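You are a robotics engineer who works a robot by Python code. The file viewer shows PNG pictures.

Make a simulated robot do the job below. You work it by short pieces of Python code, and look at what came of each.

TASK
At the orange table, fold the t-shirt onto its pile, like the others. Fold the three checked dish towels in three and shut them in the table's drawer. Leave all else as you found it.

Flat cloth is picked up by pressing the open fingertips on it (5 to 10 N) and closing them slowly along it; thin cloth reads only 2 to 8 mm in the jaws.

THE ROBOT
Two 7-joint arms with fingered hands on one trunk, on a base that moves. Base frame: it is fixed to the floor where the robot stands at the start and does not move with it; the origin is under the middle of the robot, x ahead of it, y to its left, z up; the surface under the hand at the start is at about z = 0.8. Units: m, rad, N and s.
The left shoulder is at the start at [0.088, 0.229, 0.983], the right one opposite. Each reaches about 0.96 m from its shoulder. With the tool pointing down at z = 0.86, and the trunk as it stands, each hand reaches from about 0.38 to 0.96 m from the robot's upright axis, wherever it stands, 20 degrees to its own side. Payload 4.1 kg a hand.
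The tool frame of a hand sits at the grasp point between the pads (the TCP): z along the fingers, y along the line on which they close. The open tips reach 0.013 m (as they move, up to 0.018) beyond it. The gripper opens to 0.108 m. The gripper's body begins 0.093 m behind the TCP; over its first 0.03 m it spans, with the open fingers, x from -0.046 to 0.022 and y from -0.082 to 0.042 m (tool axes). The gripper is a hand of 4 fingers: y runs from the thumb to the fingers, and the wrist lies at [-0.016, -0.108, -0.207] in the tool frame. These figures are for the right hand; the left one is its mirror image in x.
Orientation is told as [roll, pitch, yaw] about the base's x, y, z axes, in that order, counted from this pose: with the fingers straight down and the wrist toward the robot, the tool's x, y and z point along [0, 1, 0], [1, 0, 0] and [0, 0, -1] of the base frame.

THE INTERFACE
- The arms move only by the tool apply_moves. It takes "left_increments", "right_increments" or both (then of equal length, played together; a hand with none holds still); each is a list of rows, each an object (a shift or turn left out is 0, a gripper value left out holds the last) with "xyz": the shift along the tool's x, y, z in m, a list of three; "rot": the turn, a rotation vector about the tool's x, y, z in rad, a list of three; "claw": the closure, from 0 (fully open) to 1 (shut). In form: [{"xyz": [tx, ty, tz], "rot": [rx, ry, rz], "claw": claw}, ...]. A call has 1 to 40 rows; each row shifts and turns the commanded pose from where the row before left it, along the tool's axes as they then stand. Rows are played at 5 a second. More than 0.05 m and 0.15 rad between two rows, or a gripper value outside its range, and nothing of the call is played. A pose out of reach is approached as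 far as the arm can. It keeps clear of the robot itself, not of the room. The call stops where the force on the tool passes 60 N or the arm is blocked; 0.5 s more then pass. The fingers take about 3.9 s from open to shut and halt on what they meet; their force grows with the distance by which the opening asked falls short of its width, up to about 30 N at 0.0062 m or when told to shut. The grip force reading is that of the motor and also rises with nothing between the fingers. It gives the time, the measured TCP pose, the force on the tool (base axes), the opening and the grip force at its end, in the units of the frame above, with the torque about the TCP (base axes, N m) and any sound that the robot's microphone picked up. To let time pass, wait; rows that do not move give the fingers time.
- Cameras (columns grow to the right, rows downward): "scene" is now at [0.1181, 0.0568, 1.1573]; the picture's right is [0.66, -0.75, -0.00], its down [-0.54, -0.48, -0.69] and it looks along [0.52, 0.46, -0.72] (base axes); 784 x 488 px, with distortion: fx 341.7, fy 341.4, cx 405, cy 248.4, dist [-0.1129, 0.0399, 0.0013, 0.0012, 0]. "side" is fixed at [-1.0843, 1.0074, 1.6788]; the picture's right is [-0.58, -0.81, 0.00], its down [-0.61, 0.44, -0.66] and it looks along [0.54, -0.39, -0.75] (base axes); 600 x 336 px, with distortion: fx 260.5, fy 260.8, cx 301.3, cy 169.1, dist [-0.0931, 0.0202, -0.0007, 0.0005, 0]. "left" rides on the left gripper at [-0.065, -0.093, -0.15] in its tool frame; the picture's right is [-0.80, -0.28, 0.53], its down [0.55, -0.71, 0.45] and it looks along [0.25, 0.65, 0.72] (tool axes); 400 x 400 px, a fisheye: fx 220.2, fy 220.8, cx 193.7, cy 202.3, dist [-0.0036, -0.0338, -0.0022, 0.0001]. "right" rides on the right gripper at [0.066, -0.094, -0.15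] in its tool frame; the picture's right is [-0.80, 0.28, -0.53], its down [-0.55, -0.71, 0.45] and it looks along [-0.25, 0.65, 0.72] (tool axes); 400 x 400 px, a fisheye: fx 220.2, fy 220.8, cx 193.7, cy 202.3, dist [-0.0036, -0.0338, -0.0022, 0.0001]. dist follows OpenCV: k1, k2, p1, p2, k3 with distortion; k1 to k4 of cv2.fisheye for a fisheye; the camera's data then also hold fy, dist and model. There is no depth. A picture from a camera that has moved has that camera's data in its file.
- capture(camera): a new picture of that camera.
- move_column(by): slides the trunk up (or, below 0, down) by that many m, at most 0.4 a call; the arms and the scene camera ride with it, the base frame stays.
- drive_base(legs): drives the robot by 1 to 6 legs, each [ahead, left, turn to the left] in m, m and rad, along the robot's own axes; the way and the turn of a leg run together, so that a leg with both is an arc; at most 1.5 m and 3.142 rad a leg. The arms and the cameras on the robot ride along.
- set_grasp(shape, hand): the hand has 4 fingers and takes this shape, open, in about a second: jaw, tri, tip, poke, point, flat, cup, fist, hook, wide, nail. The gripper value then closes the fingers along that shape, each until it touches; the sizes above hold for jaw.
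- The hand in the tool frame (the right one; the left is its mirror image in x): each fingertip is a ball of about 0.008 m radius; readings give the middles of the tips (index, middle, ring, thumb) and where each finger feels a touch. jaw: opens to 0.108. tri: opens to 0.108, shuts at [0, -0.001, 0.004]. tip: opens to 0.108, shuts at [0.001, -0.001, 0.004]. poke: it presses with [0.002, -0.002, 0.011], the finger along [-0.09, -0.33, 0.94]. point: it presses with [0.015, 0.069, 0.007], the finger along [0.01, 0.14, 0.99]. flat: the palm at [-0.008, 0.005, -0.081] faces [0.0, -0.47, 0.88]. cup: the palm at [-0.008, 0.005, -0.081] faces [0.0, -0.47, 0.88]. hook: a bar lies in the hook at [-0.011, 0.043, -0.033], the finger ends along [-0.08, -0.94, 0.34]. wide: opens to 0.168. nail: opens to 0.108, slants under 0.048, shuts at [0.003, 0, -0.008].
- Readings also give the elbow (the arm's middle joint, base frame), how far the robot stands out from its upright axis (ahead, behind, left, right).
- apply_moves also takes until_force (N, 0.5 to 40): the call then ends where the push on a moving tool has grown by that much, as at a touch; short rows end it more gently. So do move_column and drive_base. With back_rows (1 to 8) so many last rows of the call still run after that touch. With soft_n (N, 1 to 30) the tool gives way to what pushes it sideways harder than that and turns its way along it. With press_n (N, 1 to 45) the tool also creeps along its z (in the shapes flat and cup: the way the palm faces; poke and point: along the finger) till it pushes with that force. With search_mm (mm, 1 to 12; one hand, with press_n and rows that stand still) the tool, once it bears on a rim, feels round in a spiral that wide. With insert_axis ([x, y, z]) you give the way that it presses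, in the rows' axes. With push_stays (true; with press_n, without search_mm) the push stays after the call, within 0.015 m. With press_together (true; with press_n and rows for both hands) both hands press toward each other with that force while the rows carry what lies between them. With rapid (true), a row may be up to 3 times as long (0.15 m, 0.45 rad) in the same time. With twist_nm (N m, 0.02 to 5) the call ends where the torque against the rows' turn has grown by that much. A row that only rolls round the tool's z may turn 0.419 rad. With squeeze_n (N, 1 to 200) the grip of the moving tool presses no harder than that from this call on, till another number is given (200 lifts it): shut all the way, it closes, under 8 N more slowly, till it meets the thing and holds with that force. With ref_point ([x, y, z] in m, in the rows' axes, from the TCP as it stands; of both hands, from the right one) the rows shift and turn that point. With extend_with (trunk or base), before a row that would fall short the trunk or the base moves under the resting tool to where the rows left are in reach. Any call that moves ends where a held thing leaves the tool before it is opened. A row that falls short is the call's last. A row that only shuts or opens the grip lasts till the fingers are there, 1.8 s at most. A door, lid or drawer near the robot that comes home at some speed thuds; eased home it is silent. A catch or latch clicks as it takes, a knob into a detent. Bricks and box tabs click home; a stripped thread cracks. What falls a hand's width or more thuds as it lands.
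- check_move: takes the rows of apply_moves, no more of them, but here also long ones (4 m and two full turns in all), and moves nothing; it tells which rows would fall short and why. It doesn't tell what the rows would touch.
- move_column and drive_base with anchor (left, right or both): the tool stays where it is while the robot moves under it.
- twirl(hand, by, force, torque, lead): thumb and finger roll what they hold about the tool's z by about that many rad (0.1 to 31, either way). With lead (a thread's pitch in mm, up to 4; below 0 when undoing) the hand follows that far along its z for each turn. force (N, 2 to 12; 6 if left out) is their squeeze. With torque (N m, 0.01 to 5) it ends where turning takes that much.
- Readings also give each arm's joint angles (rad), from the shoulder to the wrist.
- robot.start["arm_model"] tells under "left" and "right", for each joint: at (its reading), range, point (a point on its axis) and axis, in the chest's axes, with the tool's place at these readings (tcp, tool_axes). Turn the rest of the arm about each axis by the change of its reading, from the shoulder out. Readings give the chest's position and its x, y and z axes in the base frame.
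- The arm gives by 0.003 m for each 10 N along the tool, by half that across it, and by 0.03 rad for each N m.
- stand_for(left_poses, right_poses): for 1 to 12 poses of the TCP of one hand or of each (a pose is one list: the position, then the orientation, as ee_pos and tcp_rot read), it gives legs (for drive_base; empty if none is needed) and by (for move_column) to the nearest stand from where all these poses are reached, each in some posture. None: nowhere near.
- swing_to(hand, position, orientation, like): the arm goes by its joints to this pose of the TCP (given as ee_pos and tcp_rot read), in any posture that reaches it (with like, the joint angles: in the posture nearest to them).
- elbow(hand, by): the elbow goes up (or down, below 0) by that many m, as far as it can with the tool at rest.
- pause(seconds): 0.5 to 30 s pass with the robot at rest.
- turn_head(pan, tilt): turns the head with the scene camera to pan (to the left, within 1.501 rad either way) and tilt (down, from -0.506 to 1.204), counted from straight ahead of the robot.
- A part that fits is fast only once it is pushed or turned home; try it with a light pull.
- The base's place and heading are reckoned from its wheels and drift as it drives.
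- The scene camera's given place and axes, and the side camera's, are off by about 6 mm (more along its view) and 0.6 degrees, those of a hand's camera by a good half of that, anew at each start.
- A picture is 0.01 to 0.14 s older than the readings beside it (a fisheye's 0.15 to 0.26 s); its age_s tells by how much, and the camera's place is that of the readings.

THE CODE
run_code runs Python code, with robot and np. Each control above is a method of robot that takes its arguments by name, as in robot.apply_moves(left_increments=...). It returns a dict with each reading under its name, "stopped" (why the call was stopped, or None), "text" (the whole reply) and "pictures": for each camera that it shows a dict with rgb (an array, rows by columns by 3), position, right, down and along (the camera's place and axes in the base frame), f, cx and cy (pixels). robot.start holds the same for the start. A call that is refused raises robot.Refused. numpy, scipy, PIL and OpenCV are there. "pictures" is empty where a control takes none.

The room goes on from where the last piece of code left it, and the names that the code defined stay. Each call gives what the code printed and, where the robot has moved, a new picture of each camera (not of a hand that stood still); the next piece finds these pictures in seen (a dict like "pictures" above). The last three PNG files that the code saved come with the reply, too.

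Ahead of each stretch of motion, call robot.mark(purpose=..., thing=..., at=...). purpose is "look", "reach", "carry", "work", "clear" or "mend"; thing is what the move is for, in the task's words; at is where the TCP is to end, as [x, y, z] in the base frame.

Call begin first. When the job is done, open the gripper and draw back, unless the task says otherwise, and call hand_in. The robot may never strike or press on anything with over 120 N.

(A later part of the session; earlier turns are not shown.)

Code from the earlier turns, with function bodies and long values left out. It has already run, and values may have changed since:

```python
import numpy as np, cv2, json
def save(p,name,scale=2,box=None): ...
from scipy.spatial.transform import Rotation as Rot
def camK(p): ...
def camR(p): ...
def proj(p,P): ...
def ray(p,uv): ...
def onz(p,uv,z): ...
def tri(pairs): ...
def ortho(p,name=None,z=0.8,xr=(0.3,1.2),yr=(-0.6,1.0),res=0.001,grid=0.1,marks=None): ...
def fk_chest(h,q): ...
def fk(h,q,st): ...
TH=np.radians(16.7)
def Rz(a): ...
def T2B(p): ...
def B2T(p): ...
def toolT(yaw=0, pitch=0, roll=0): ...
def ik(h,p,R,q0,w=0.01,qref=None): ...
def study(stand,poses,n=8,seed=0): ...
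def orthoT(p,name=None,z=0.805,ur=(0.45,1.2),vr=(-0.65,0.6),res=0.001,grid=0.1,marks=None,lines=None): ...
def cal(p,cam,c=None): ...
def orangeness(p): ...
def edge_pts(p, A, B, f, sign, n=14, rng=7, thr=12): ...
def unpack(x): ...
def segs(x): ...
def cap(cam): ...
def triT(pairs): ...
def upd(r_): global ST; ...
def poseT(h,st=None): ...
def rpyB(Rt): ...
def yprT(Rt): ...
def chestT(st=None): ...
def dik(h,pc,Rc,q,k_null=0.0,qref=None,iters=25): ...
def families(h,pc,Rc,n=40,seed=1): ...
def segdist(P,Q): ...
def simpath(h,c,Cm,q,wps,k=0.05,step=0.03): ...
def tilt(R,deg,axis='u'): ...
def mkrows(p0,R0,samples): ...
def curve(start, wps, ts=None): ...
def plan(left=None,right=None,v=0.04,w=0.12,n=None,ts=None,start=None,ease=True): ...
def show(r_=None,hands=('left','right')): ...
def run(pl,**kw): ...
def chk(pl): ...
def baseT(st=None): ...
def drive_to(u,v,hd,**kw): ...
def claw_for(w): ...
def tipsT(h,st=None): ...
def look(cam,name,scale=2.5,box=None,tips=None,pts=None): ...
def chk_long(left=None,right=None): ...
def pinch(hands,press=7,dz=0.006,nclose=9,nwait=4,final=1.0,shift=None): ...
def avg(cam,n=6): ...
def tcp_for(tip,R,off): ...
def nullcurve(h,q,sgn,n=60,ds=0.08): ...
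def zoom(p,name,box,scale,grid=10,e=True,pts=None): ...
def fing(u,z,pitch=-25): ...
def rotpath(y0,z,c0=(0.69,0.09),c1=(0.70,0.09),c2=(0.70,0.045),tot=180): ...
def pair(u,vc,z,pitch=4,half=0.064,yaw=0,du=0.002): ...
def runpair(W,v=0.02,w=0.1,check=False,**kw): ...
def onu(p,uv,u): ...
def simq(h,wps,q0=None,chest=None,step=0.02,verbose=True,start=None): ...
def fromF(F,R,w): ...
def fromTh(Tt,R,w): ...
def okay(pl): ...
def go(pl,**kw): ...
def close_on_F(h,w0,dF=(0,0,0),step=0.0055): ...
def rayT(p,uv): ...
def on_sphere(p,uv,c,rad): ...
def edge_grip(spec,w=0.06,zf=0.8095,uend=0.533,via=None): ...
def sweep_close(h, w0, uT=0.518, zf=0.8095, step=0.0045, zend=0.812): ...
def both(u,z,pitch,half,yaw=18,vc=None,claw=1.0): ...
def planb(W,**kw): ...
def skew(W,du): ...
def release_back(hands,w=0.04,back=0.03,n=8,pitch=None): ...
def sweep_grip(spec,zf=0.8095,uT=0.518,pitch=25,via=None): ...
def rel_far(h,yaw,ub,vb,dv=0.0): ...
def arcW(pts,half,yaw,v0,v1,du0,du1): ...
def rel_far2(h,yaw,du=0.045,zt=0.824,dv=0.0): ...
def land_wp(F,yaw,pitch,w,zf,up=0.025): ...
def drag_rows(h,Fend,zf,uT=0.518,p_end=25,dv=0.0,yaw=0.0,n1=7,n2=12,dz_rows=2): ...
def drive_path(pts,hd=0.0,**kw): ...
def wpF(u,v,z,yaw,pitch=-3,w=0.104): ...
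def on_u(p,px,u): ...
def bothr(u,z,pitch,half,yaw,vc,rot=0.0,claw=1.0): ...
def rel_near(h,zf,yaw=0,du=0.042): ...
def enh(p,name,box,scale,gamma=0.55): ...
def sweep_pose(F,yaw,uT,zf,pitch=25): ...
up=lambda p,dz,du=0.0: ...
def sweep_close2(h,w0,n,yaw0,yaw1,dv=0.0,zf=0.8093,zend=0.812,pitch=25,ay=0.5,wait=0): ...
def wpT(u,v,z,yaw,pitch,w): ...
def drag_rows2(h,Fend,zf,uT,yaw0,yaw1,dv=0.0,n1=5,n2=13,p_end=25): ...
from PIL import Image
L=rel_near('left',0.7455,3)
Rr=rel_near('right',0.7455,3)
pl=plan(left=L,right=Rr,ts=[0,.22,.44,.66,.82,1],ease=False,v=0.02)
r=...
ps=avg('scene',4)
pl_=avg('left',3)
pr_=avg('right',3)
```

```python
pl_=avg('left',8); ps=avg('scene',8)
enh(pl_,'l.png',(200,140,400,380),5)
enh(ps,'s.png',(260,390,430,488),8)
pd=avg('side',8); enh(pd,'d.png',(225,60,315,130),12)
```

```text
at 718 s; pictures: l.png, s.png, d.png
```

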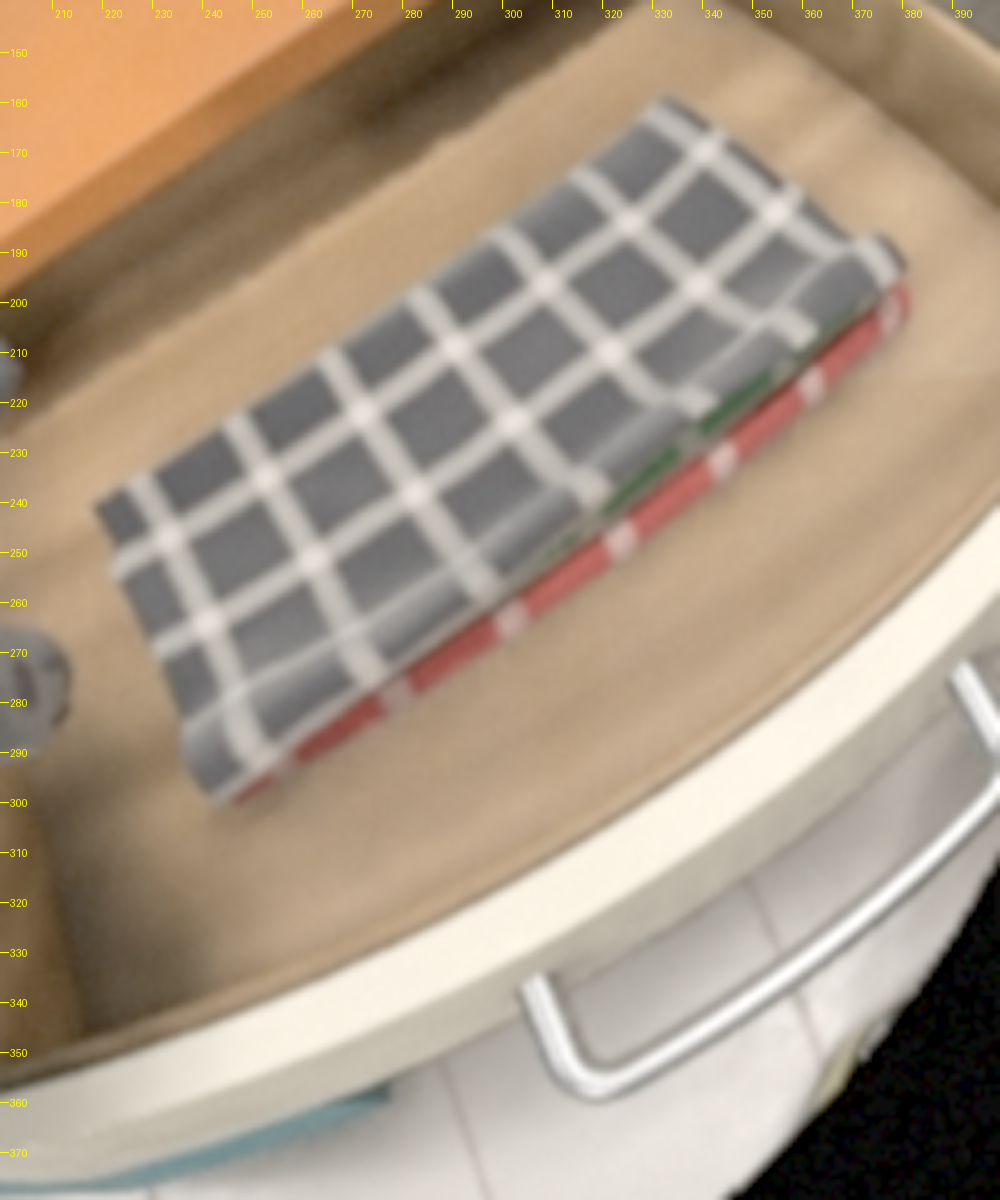

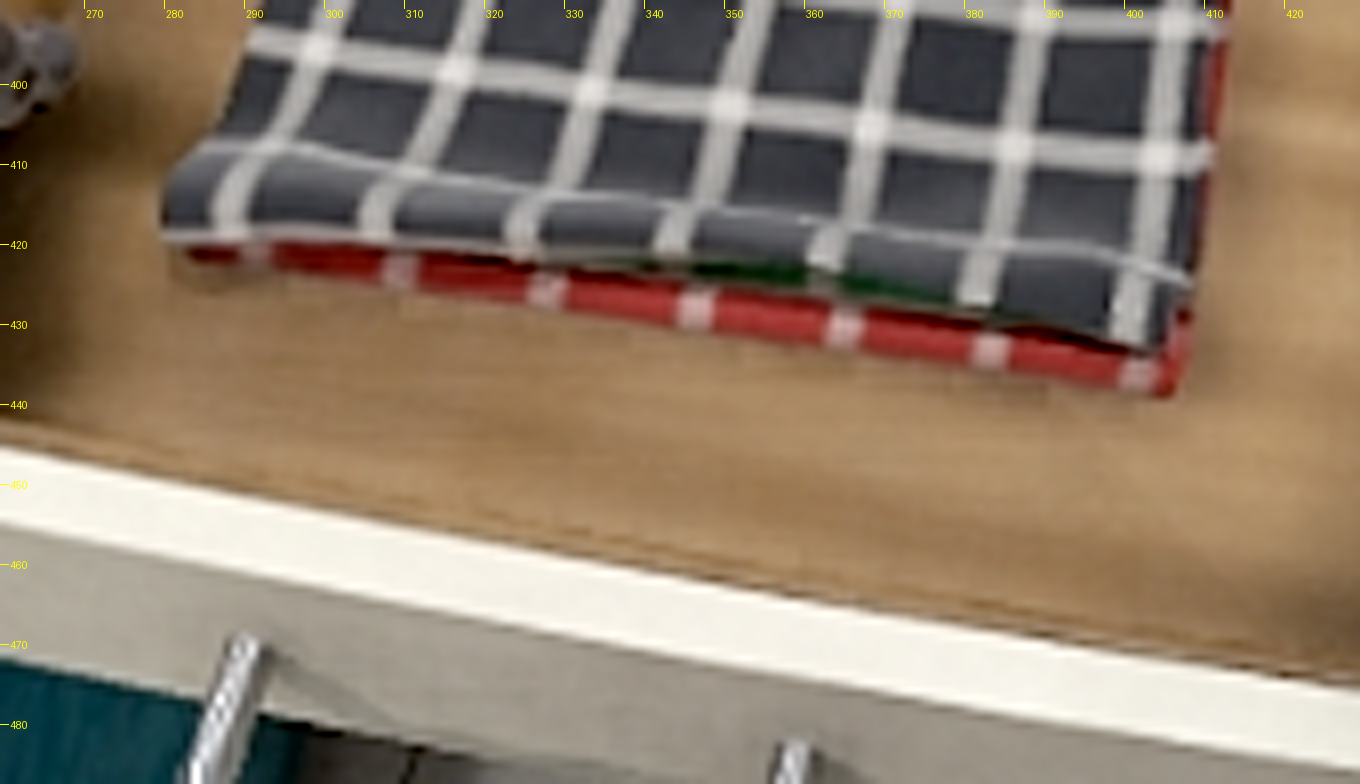

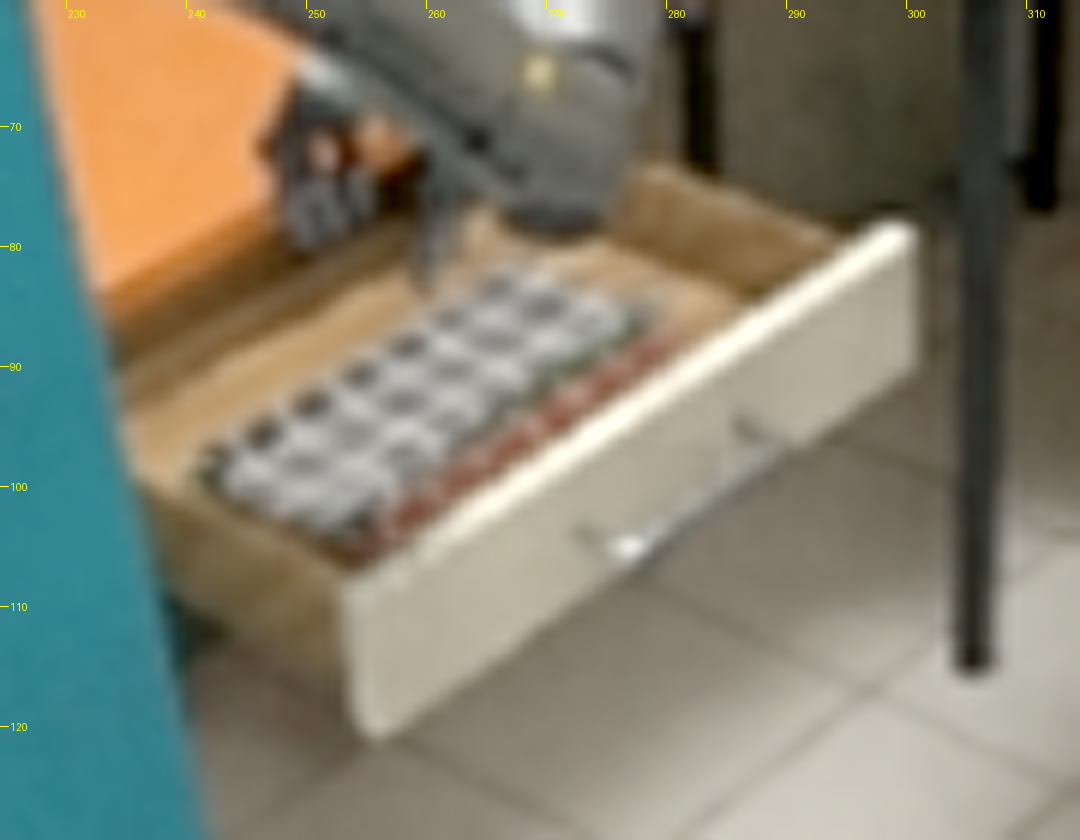

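```python
for a,b in (((248,279),(292,408)),((270,266),(310,411)),((293,252),(327,413.5)),((315,235),(345,415.5)),((336,218.5),(364,418)),((356,203),(383,420)),((372,189),(402,422))):
    print('ridge',triT([(pl_,a),(ps,b)]))
print('flat',triT([(pl_,(302,224)),(ps,(350.5,402.5))]))
print('post L',triT([(pl_,(306.5,335)),(ps,(290.5,470))]),'post R',triT([(pl_,(392,273)),(ps,(359,483))]))
for z in (0.728,0.733):
    print(z,[np.round(B2T(onz(pl_,np.array([uv],float),z)[0]),3) for uv in ((306.5,335),(392,273),(325,354.5),(360,332),(395,301))])
print('panel top front edge',[np.round(B2T(onz(ps,np.array([uv],float),0.778)[0]),3) for uv in ((262,455),(428,485))])
RH=toolT(2.3,55)
wps=[([0.265,0.30,0.875],toolT(2,30),claw_for(0.04)),([0.20,0.255,0.83],toolT(2,48),claw_for(0.04)),([0.178,0.238,0.765],RH,claw_for(0.04)),([0.212,0.238,0.728],RH,claw_for(0.04)),([0.35,0.244,0.728],RH,1),([0.495,0.25,0.728],RH,1)]
simq('left',wps)
print(robot.start['arm_model']['left']['range'])
print(robot.check_move(**plan(left=wps[:4],v=0.04))['text'])
```

```text
ridge (array([0.3436, 0.3428, 0.7494]), array([0.0016, 0.0016]))
ridge (array([0.3526, 0.3092, 0.7356]), array([0.001, 0.001]))
ridge (array([0.3525, 0.2711, 0.7385]), array([0.0016, 0.0016]))
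ridge (array([0.3542, 0.2323, 0.742 ]), array([0.0014, 0.0014]))
ridge (array([0.3572, 0.193 , 0.7412]), array([0.0012, 0.0012]))
ridge (array([0.358 , 0.1536, 0.743 ]), array([0.0024, 0.0024]))
ridge (array([0.361 , 0.1153, 0.7411]), array([0.0032, 0.0032]))
flat (array([0.3982, 0.2364, 0.7186]), array([0.0008, 0.0008]))
post L (array([0.2351, 0.2989, 0.7389]), array([0.0004, 0.0004])) post R (array([0.2385, 0.1702, 0.7387]), array([0.0006, 0.0006]))
0.728 [array([0.237, 0.3  , 0.728]), array([0.24 , 0.166, 0.728]), array([0.2  , 0.287, 0.728]), array([0.201, 0.238, 0.728]), array([0.204, 0.18 , 0.728])]
0.733 [array([0.236, 0.299, 0.733]), array([0.239, 0.168, 0.733]), array([0.2  , 0.287, 0.733]), array([0.201, 0.239, 0.733]), array([0.203, 0.182, 0.733])]
panel top front edge [array([0.235, 0.345, 0.778]), array([0.244, 0.049, 0.778])]
left [0.265 0.3   0.875] err 0.027 q [ 1.16  1.18 -2.53  2.49 -0.8  -1.75  2.34] elb [0.17 0.58 1.16] max elb v(u>.25) -9.00
left [0.2   0.255 0.83 ] err 0.005 q [ 0.52  0.97 -2.11  2.27 -1.28 -1.94  2.03] elb [0.08 0.56 0.98] max elb v(u>.25) -9.00
left [0.178 0.238 0.765] err 0.000 q [ 0.32  0.85 -1.96  1.96 -1.42 -1.9   2.1 ] elb [0.03 0.54 0.93] max elb v(u>.25) -9.00
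left [0.212 0.238 0.728] err 0.000 q [ 0.36  0.82 -1.93  1.83 -1.33 -1.85  2.21] elb [0.05 0.53 0.92] max elb v(u>.25) -9.00
left [0.35  0.244 0.728] err 0.000 q [ 0.52  0.83 -1.8   1.73 -1.14 -1.62  2.3 ] elb [0.1  0.52 0.95] max elb v(u>.25) -9.00
left [0.495 0.25  0.728] err 0.000 q [ 0.64  0.77 -1.64  1.46 -1.03 -1.33  2.39] elb [0.15 0.5  0.96] max elb v(u>.25) -9.00
[[-1.15192, 2.96706], [-0.40143, 2.56563], [-2.56563, 2.56563], [0.03491, 2.51327], [-2.86234, 2.86234], [-2.00713, 2.00713], [-3.00197, 3.00197]]
left hand would fall short: row 1, 2, 3, 4, 5 (row 1: joint 3, 4 at its end (1 is at the shoulder); short by 0.014 m and 0.052 rad; another posture of the arm reaches the last pose; with extend_with the robot looks for a place from which the rows are in reach)
left fingertips at the last pose, as now bent (base frame): [[0.157, 0.285, 0.749], [0.151, 0.303, 0.749], [0.142, 0.319, 0.751], [0.123, 0.285, 0.703]]
at 718 s; pictures: scene, side
```

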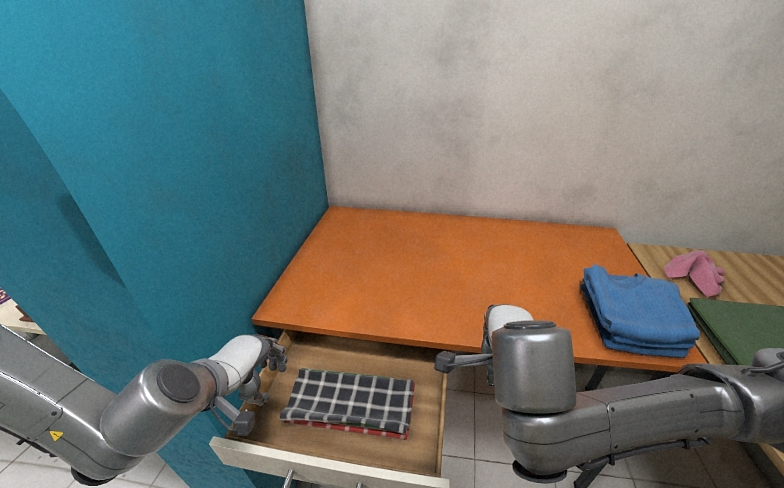

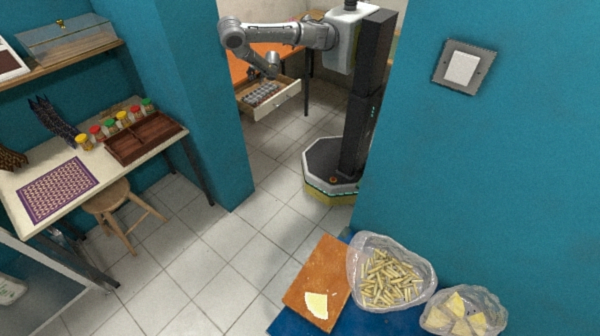

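```python
RH=toolT(2.1,55); c4=claw_for(0.04)
for first in ([0.305,0.325,0.85],[0.315,0.33,0.845]):
    wps=[(first,toolT(2,26),c4),([0.25,0.28,0.824],toolT(2,46),c4),([0.19,0.245,0.797],RH,c4),([0.178,0.235,0.752],RH,c4),([0.205,0.235,0.727],RH,c4)]
    simq('left',wps)
    pl=plan(left=wps,v=0.03); print(len(pl['left_increments']))
    print(robot.check_move(**pl)['text'])
    # clearance of the tips along the path
    p,R=poseT('left')
    for row in pl['left_increments']:
        p=p+R@np.array(row['xyz']); R=R@Rot.from_rotvec(row['rot']).as_matrix()
        print('   ',np.round(p,3),'F',np.round((p+R@np.array([0,0.0275,0.004]))[[0,2]],3),'Th',np.round((p+R@np.array([0,-0.0285,0.003]))[[0,2]],3))
```

```text
left [0.305 0.325 0.85 ] err 0.003 q [ 1.25  1.27 -2.49  2.43 -0.67 -1.5   2.4 ] elb [0.16 0.59 1.2 ] max elb v(u>.25) -9.00
left [0.25  0.28  0.824] err 0.000 q [ 0.77  1.01 -2.27  2.25 -1.08 -1.94  2.23] elb [0.14 0.56 1.04] max elb v(u>.25) -9.00
left [0.19  0.245 0.797] err 0.000 q [ 0.39  0.9  -2.    2.07 -1.4  -1.92  2.06] elb [0.05 0.55 0.95] max elb v(u>.25) -9.00
left [0.178 0.235 0.752] err 0.000 q [ 0.31  0.84 -1.95  1.92 -1.41 -1.89  2.13] elb [0.03 0.53 0.92] max elb v(u>.25) -9.00
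left [0.205 0.235 0.727] err 0.000 q [ 0.33  0.81 -1.92  1.83 -1.36 -1.84  2.2 ] elb [0.04 0.52 0.92] max elb v(u>.25) -9.00
15
every row is in reach
left fingertips at the last pose, as now bent (base frame): [[0.152, 0.28, 0.748], [0.145, 0.298, 0.748], [0.136, 0.314, 0.75], [0.117, 0.28, 0.702]]
    [0.315 0.336 0.88 ] F [0.342 0.883] Th [0.288 0.869]
    [0.312 0.333 0.868] F [0.34  0.873] Th [0.287 0.856]
    [0.308 0.328 0.856] F [0.335 0.863] Th [0.283 0.842]
    [0.302 0.322 0.846] F [0.328 0.856] Th [0.278 0.83 ]
    [0.289 0.311 0.839] F [0.315 0.851] Th [0.267 0.821]
    [0.272 0.296 0.832] F [0.296 0.847] Th [0.252 0.812]
    [0.252 0.281 0.825] F [0.274 0.842] Th [0.234 0.803]
    [0.23  0.268 0.817] F [0.251 0.835] Th [0.213 0.793]
    [0.205 0.254 0.808] F [0.226 0.827] Th [0.19  0.784]
    [0.19  0.245 0.797] F [0.209 0.817] Th [0.176 0.772]
    [0.182 0.239 0.777] F [0.201 0.797] Th [0.168 0.752]
    [0.178 0.235 0.756] F [0.197 0.776] Th [0.164 0.731]
    [0.182 0.235 0.742] F [0.201 0.763] Th [0.168 0.717]
    [0.193 0.235 0.733] F [0.213 0.753] Th [0.18  0.708]
    [0.205 0.235 0.727] F [0.224 0.747] Th [0.191 0.702]
left [0.315 0.33  0.845] err 0.000 q [ 1.26  1.27 -2.49  2.4  -0.66 -1.46  2.42] elb [0.16 0.59 1.2 ] max elb v(u>.25) -9.00
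left [0.25  0.28  0.824] err 0.000 q [ 0.77  1.01 -2.27  2.25 -1.08 -1.94  2.23] elb [0.14 0.56 1.04] max elb v(u>.25) -9.00
left [0.19  0.245 0.797] err 0.000 q [ 0.39  0.9  -2.    2.07 -1.4  -1.92  2.06] elb [0.05 0.55 0.95] max elb v(u>.25) -9.00
left [0.178 0.235 0.752] err 0.000 q [ 0.31  0.84 -1.95  1.92 -1.41 -1.89  2.13] elb [0.03 0.53 0.92] max elb v(u>.25) -9.00
left [0.205 0.235 0.727] err 0.000 q [ 0.33  0.81 -1.92  1.83 -1.36 -1.84  2.2 ] elb [0.04 0.52 0.92] max elb v(u>.25) -9.00
16
every row is in reach
left fingertips at the last pose, as now bent (base frame): [[0.152, 0.28, 0.748], [0.145, 0.298, 0.748], [0.136, 0.314, 0.75], [0.117, 0.28, 0.702]]
    [0.316 0.337 0.879] F [0.343 0.882] Th [0.289 0.868]
    [0.315 0.335 0.866] F [0.343 0.871] Th [0.289 0.854]
    [0.315 0.333 0.853] F [0.342 0.86 ] Th [0.29  0.839]
    [0.315 0.329 0.844] F [0.341 0.852] Th [0.291 0.828]
    [0.306 0.32  0.837] F [0.331 0.848] Th [0.283 0.82 ]
    [0.286 0.305 0.833] F [0.311 0.846] Th [0.265 0.813]
    [0.263 0.289 0.828] F [0.286 0.843] Th [0.244 0.806]
    [0.241 0.275 0.821] F [0.263 0.838] Th [0.224 0.798]
    [0.218 0.261 0.813] F [0.239 0.832] Th [0.202 0.79 ]
    [0.198 0.25  0.804] F [0.218 0.824] Th [0.183 0.78 ]
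    [0.187 0.243 0.792] F [0.206 0.812] Th [0.173 0.767]
    [0.181 0.237 0.771] F [0.2   0.791] Th [0.167 0.746]
    [0.178 0.235 0.753] F [0.197 0.773] Th [0.164 0.728]
    [0.183 0.235 0.741] F [0.202 0.761] Th [0.169 0.716]
    [0.194 0.235 0.733] F [0.213 0.753] Th [0.18  0.708]
    [0.205 0.235 0.727] F [0.224 0.747] Th [0.191 0.702]
at 718 s; pictures: scene, side
```

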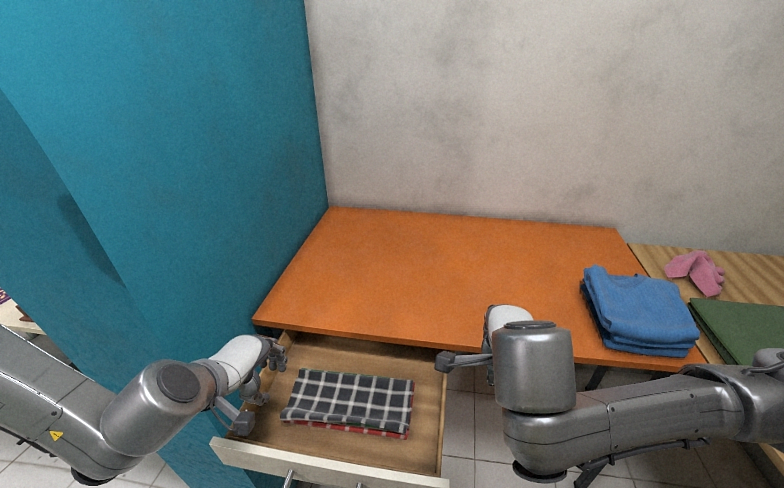

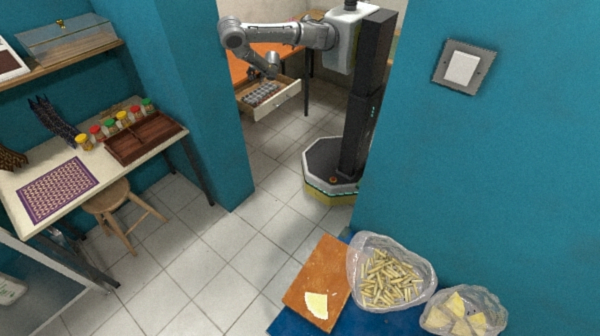

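```python
wps=[([0.308,0.326,0.852],toolT(2,26),c4),([0.25,0.28,0.828],toolT(2,46),c4),([0.19,0.245,0.798],RH,c4),([0.179,0.235,0.753],RH,c4),([0.205,0.235,0.727],RH,c4)]
robot.mark(purpose='reach',thing="table's drawer",at=[float(x) for x in T2B([0.205,0.235,0.727])])
r=go(plan(left=wps,v=0.03)); show(r,('left',))
print(np.round(tipsT('left'),4))
pl_=avg('left',4); enh(pl_,'l.png',(100,100,400,400),4)
pd=avg('side',6); enh(pd,'d.png',(215,30,345,140),8)
```

```text
t 721.3 stopped: None
  left [0.206  0.2326 0.7278] [ 2.  55.1  0.9] w 0.0392 gf 0.0 F [-2.9, 0.6, -0.6] elb [-0.02  0.53  0.91] q [ 0.18  0.83 -1.7   1.82 -1.45 -1.68  2.15]
    left joints allow a turn about the tool's z of : [4.538, -2.269]
[[0.2263 0.2237 0.7485]
 [0.2244 0.243  0.7486]
 [0.2203 0.261  0.7506]
 [0.1921 0.2343 0.7034]]
at 721 s; pictures: scene, left, side, l.png, d.png
```

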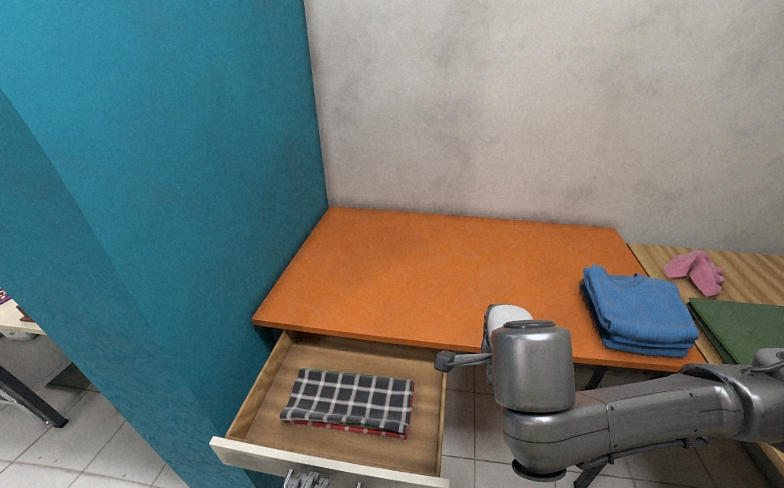

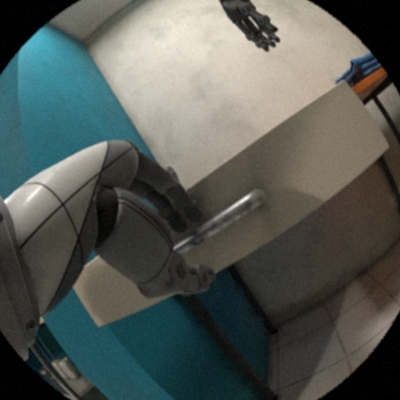

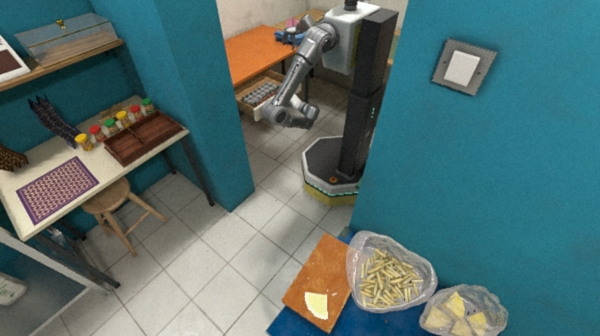

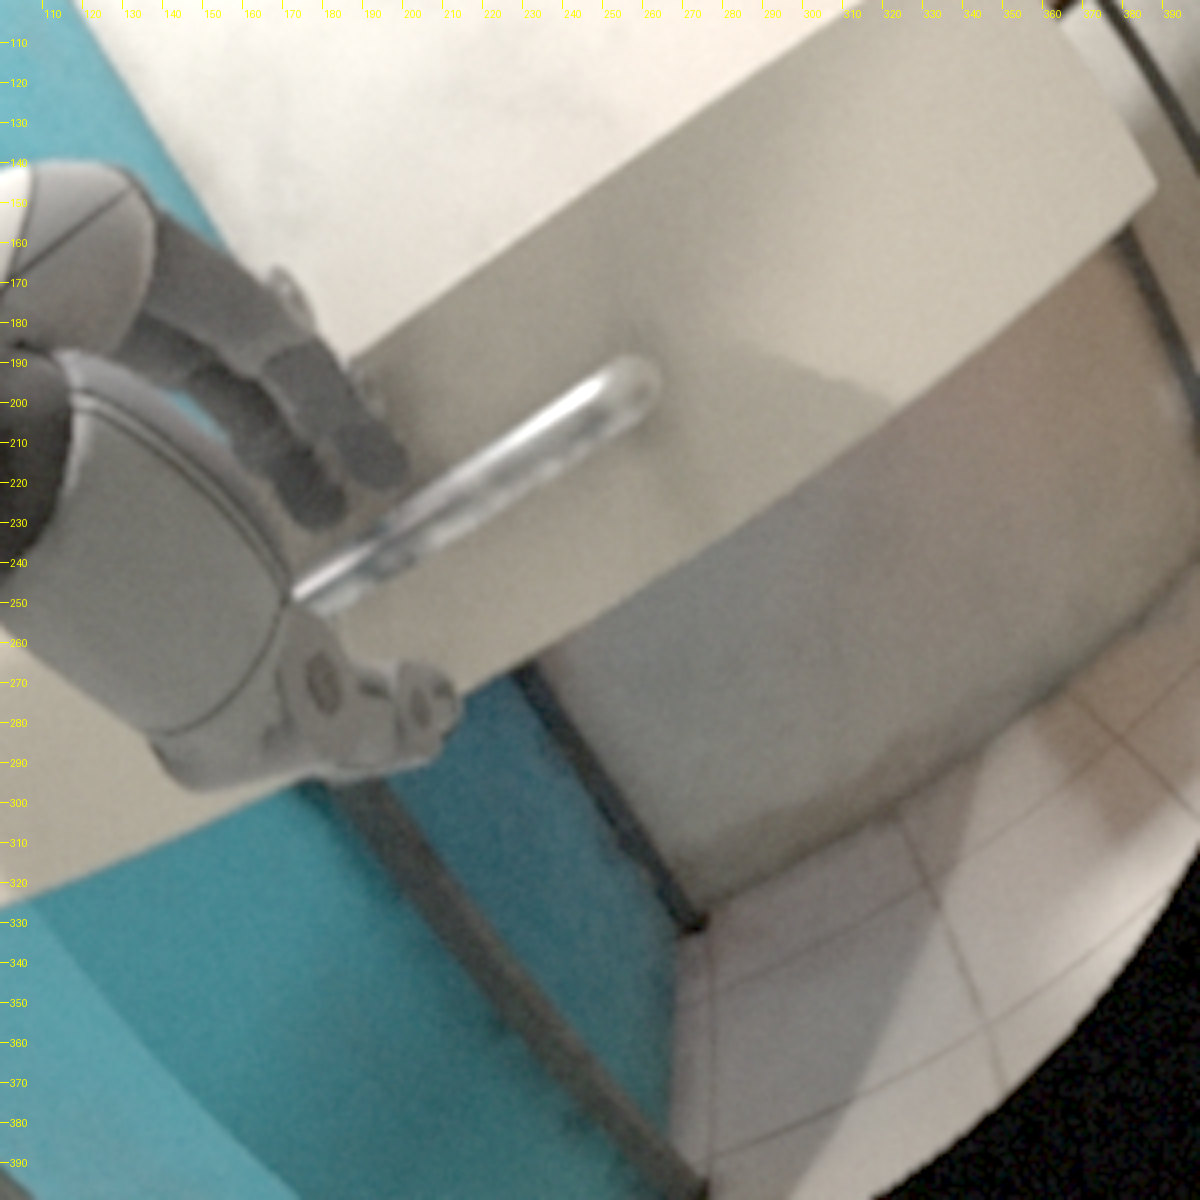

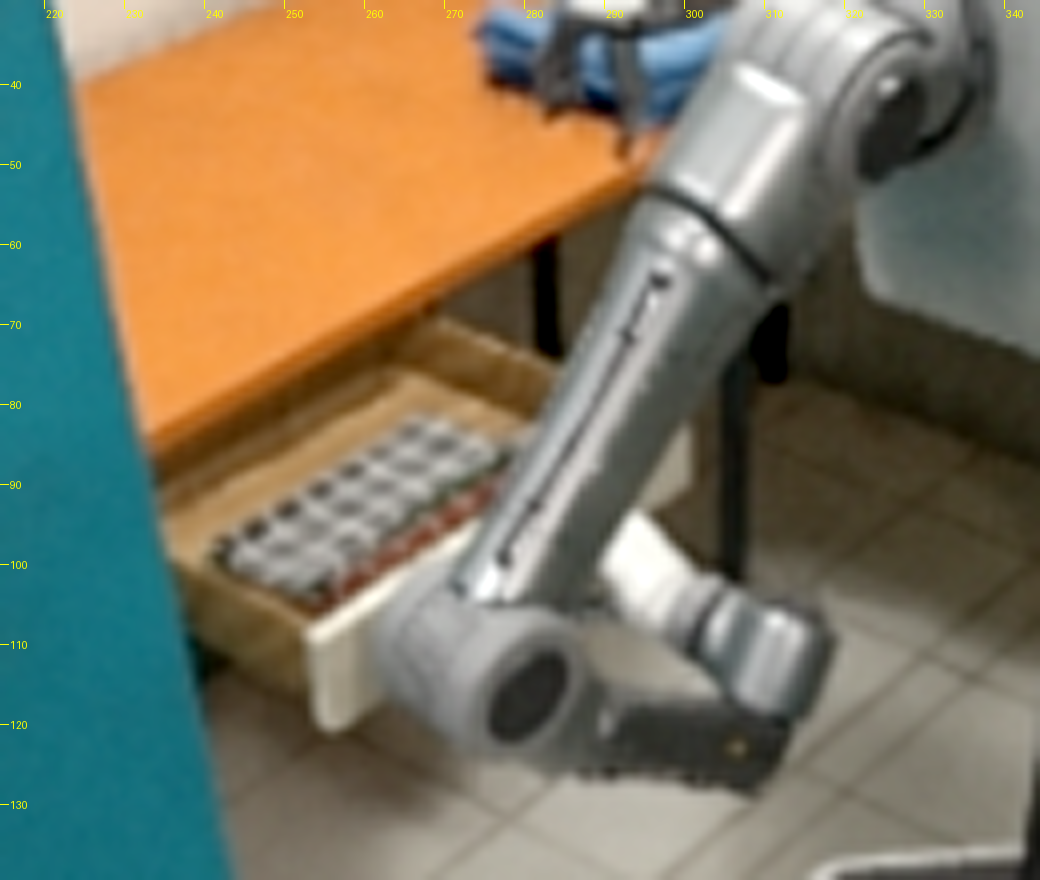

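```python
o=B2T(pl_['position']); 
for uv in ((200,236),(215,227)):
    d=Rz(-TH)@ray(pl_,np.array([uv],float))[0]; X=o+d*(0.202-o[0])/d[0]; p0,R0=poseT('left'); print(np.round(X,4),'tool',np.round(R0.T@(X-p0),4))
dvec=np.array([np.cos(np.radians(2.1)),np.sin(np.radians(2.1)),0])
p0,R0=poseT('left')
robot.mark(purpose='work',thing="table's drawer",at=[float(x) for x in T2B(p0+0.283*dvec)])
r=run({'left_increments':[{'claw':1.0}]}); show(r,('left',)); print(np.round(tipsT('left'),4))
if r['left_grip_force']>15 and r['left_grip_width']>0.004:
    p0,R0=poseT('left'); P_OPEN=p0.copy()
    r=go(plan(left=[(p0+0.255*dvec,R0,1.0)],v=0.018),soft_n=15); show(r,('left',))
pl_=avg('left',4); enh(pl_,'l.png',(100,100,400,400),4)
```

```text
[0.202  0.2238 0.7304] tool [-0.0086 -0.0004 -0.0052]
[0.202  0.2091 0.7299] tool [-0.0232 -0.001  -0.0056]
t 723.6 stopped: None
  left [0.2098 0.2337 0.7242] [ 1.8 54.9  1.1] w 0.0022 gf 29.9 F [5.4, 4.5, -4.2] elb [-0.01  0.53  0.91] q [ 0.18  0.83 -1.7   1.81 -1.45 -1.68  2.16]
    left_mean force : [-0.83, 1.7, -1.02]
    left_touch : [[-0.0081, 0.0072, -0.0045], [0.0085, 0.0052, -0.0024], [0.0284, 0.0067, -0.0036], [-0.0022, -0.0032, -0.0047]]
    right_mean force : [0.96, -1.91, 0.45]
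    left joints allow a turn about the tool's z of : [4.538, -2.269]
[[0.217  0.2258 0.728 ]
 [0.2152 0.2436 0.7267]
 [0.2137 0.2615 0.7335]
 [0.2087 0.232  0.719 ]]
at 724 s; pictures: scene, left, side, l.png
```

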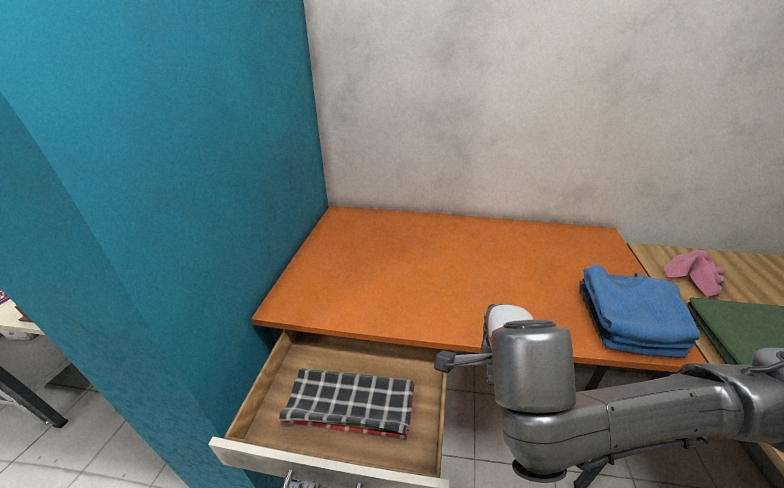

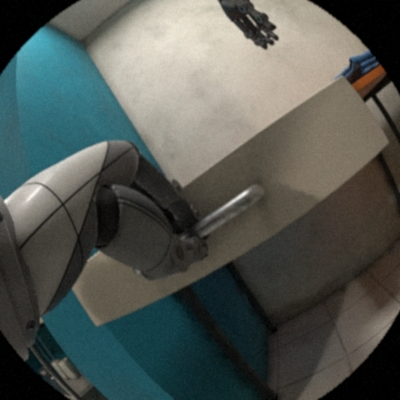

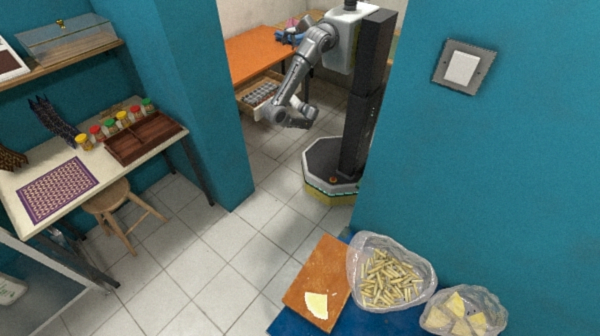

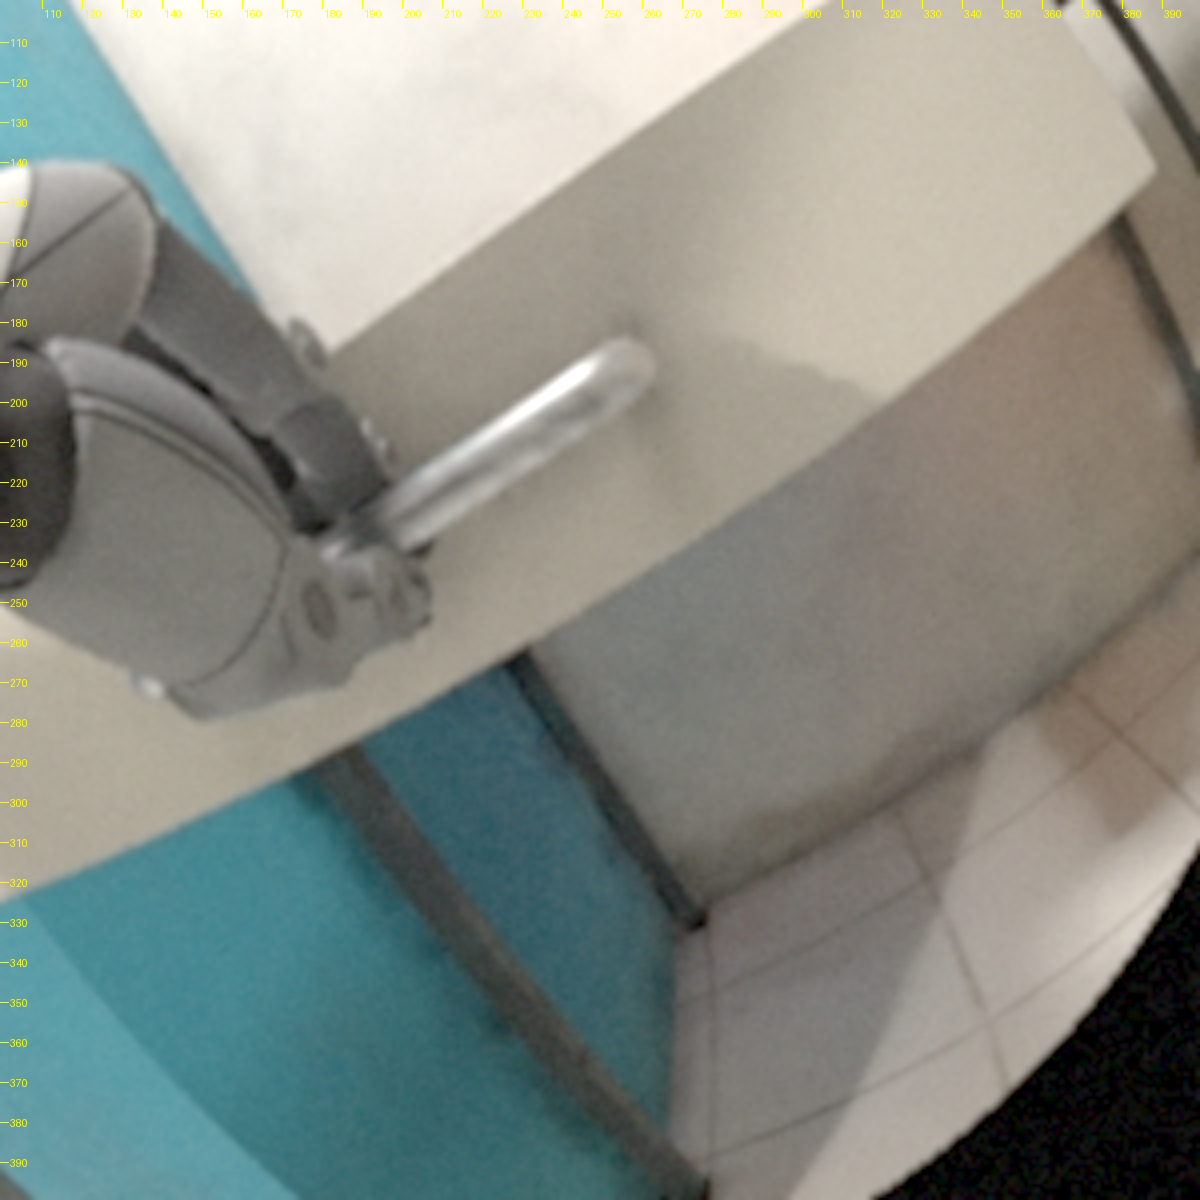

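```python
p0,R0=poseT('left'); P_OPEN=p0.copy()
robot.mark(purpose='work',thing="table's drawer",at=[float(x) for x in T2B(p0+0.283*dvec)])
r=go(plan(left=[(p0+0.255*dvec,R0,1.0)],v=0.018),soft_n=15); show(r,('left',))
ps=avg('scene',4); enh(ps,'s.png',(220,290,490,440),5)
pd=avg('side',6); enh(pd,'d.png',(215,30,345,140),8)
```

```text
t 727.9 stopped: None
  left [0.4586 0.2415 0.7229] [ 1.7 55.   1. ] w 0.0 gf 29.8 F [-6.8, -2.1, -8.0] elb [0.1  0.5  0.93] q [ 0.46  0.75 -1.44  1.51 -1.18 -1.27  2.28]
    left_touch : [[-0.0106, 0.0055, -0.0136], None, [0.0273, 0.0039, -0.0092], [-0.0037, -0.0032, -0.0063]]
    left joints allow a turn about the tool's z of : [2.443, -2.443]
at 728 s; pictures: scene, left, side, s.png, d.png
```

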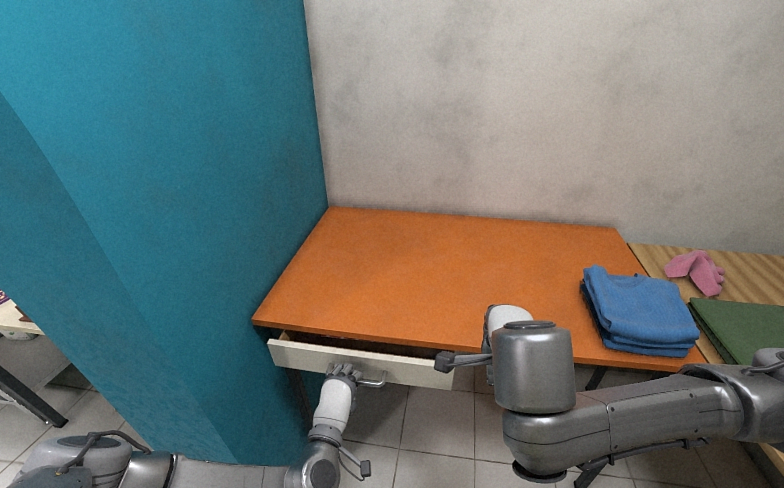

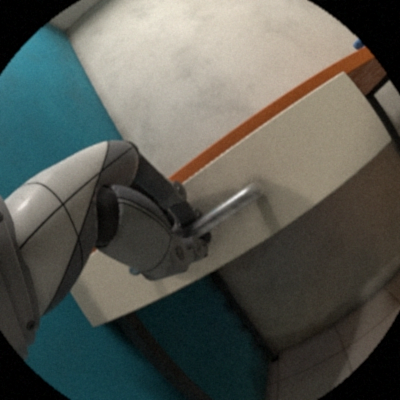

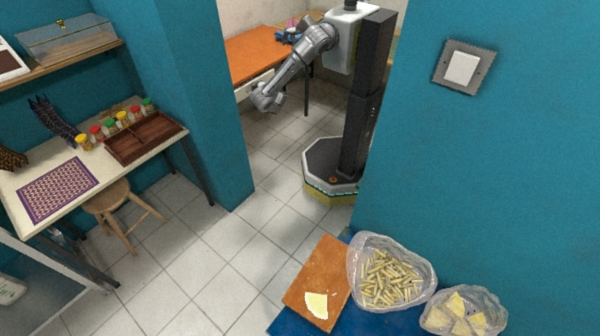

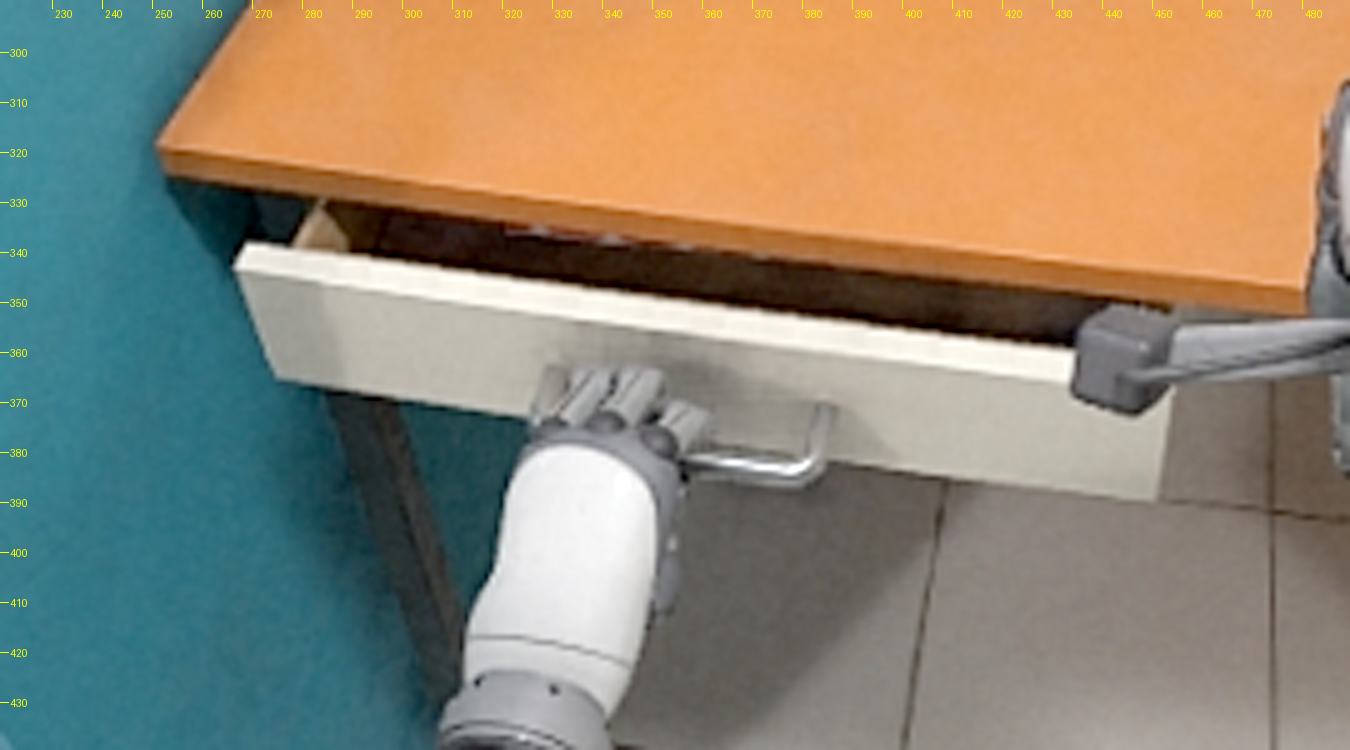

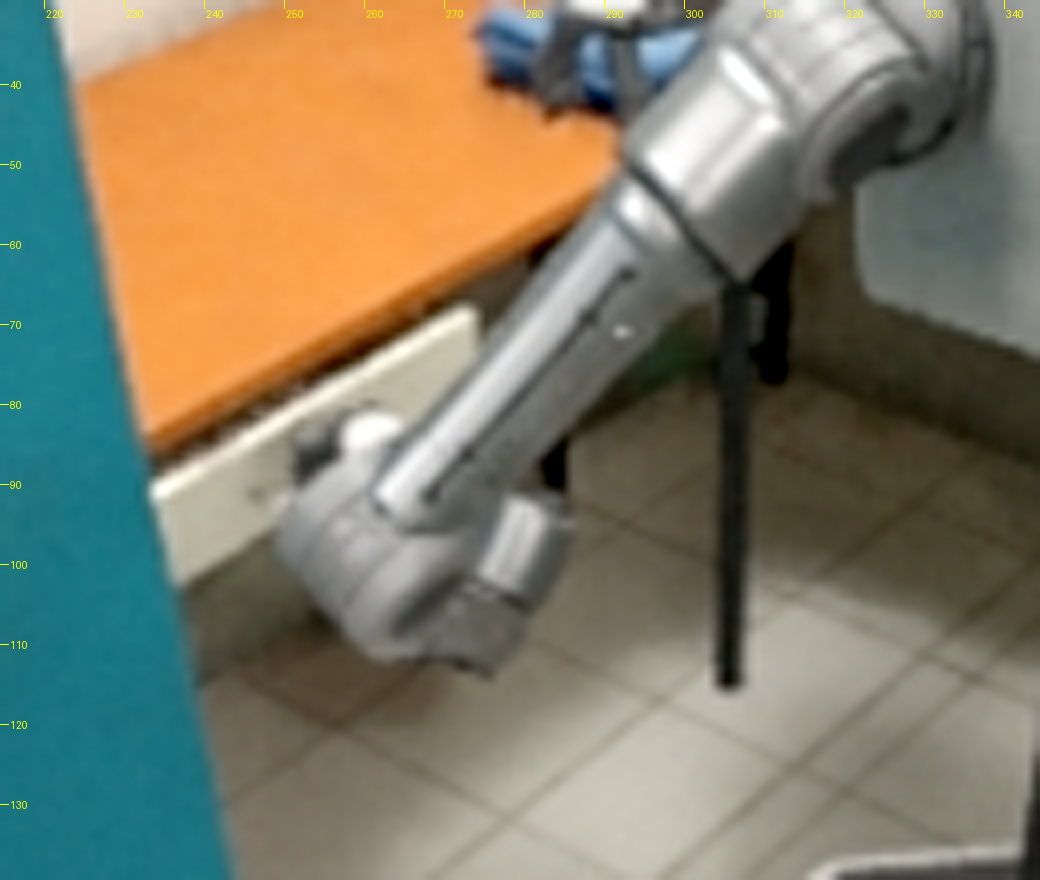

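```python
p0,R0=poseT('left')
pl=plan(left=[(p0+0.062*dvec,R0,1.0)],v=0.0042,ease=False)
r=go(pl,until_force=14); show(r,('left',)); print(poseT('left')[0]-P_OPEN)
print(r['text'][:600])
ps=avg('scene',4); enh(ps,'s.png',(220,290,490,440),5)
pd=avg('side',6); enh(pd,'d.png',(215,30,345,140),8)
```

```text
t 731.5 stopped: stopped in row 15 (left hand): the held thing left the tool; the commanded pose is now the measured one
  left [0.5113 0.2443 0.7191] [ 1.3 55.3  1.2] w 0.0 gf 30.5 F [-8.0, 2.3, -5.0] elb [0.12 0.48 0.93] q [ 0.53  0.71 -1.43  1.37 -1.16 -1.19  2.35]
    left_touch : [None, None, None, [-0.0013, -0.0063, -0.0211]]
    left joints allow a turn about the tool's z of : [2.618, -2.443]
    heard : thud
    stopped in row 15 (left hand) : the held thing left the tool; the commanded pose is now the measured one
[ 0.3015  0.0106 -0.0051]
time_s: 731.5
left_ee_pos: [0.4195, 0.3809, 0.7191]
left_tcp_rot: [0.021, -0.965, 0.314]
left_contact_force: [-8.0, 2.3, -5.0]
left_ft_torque: [-0.16, -0.2, -0.36]
left_grip_width: 0.0
left_grip_force: 30.5
left_shape: jaw
left_fingertips: [[-0.008, 0.0061, 0.0038], [0.0101, 0.0006, 0.0005], [0.0271, 0.0057, -0.0023], [-0.0021, -0.0023, 0.0007]]
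left_touch: [-, -, -, [-0.0013, -0.0063, -0.0211]]
left_joint angles: [0.529, 0.71, -1.429, 1.367, -1.157, -1.19, 2.351]
left_elbow: [-0.02, 0.497, 0.933]
right_ee_pos: [0.3831, 0.0837, 0.9496]
right_tcp_rot: [0.002, -0.202, 0.239]
right_contact_force:
at 732 s; pictures: scene, left, side, s.png, d.png
```

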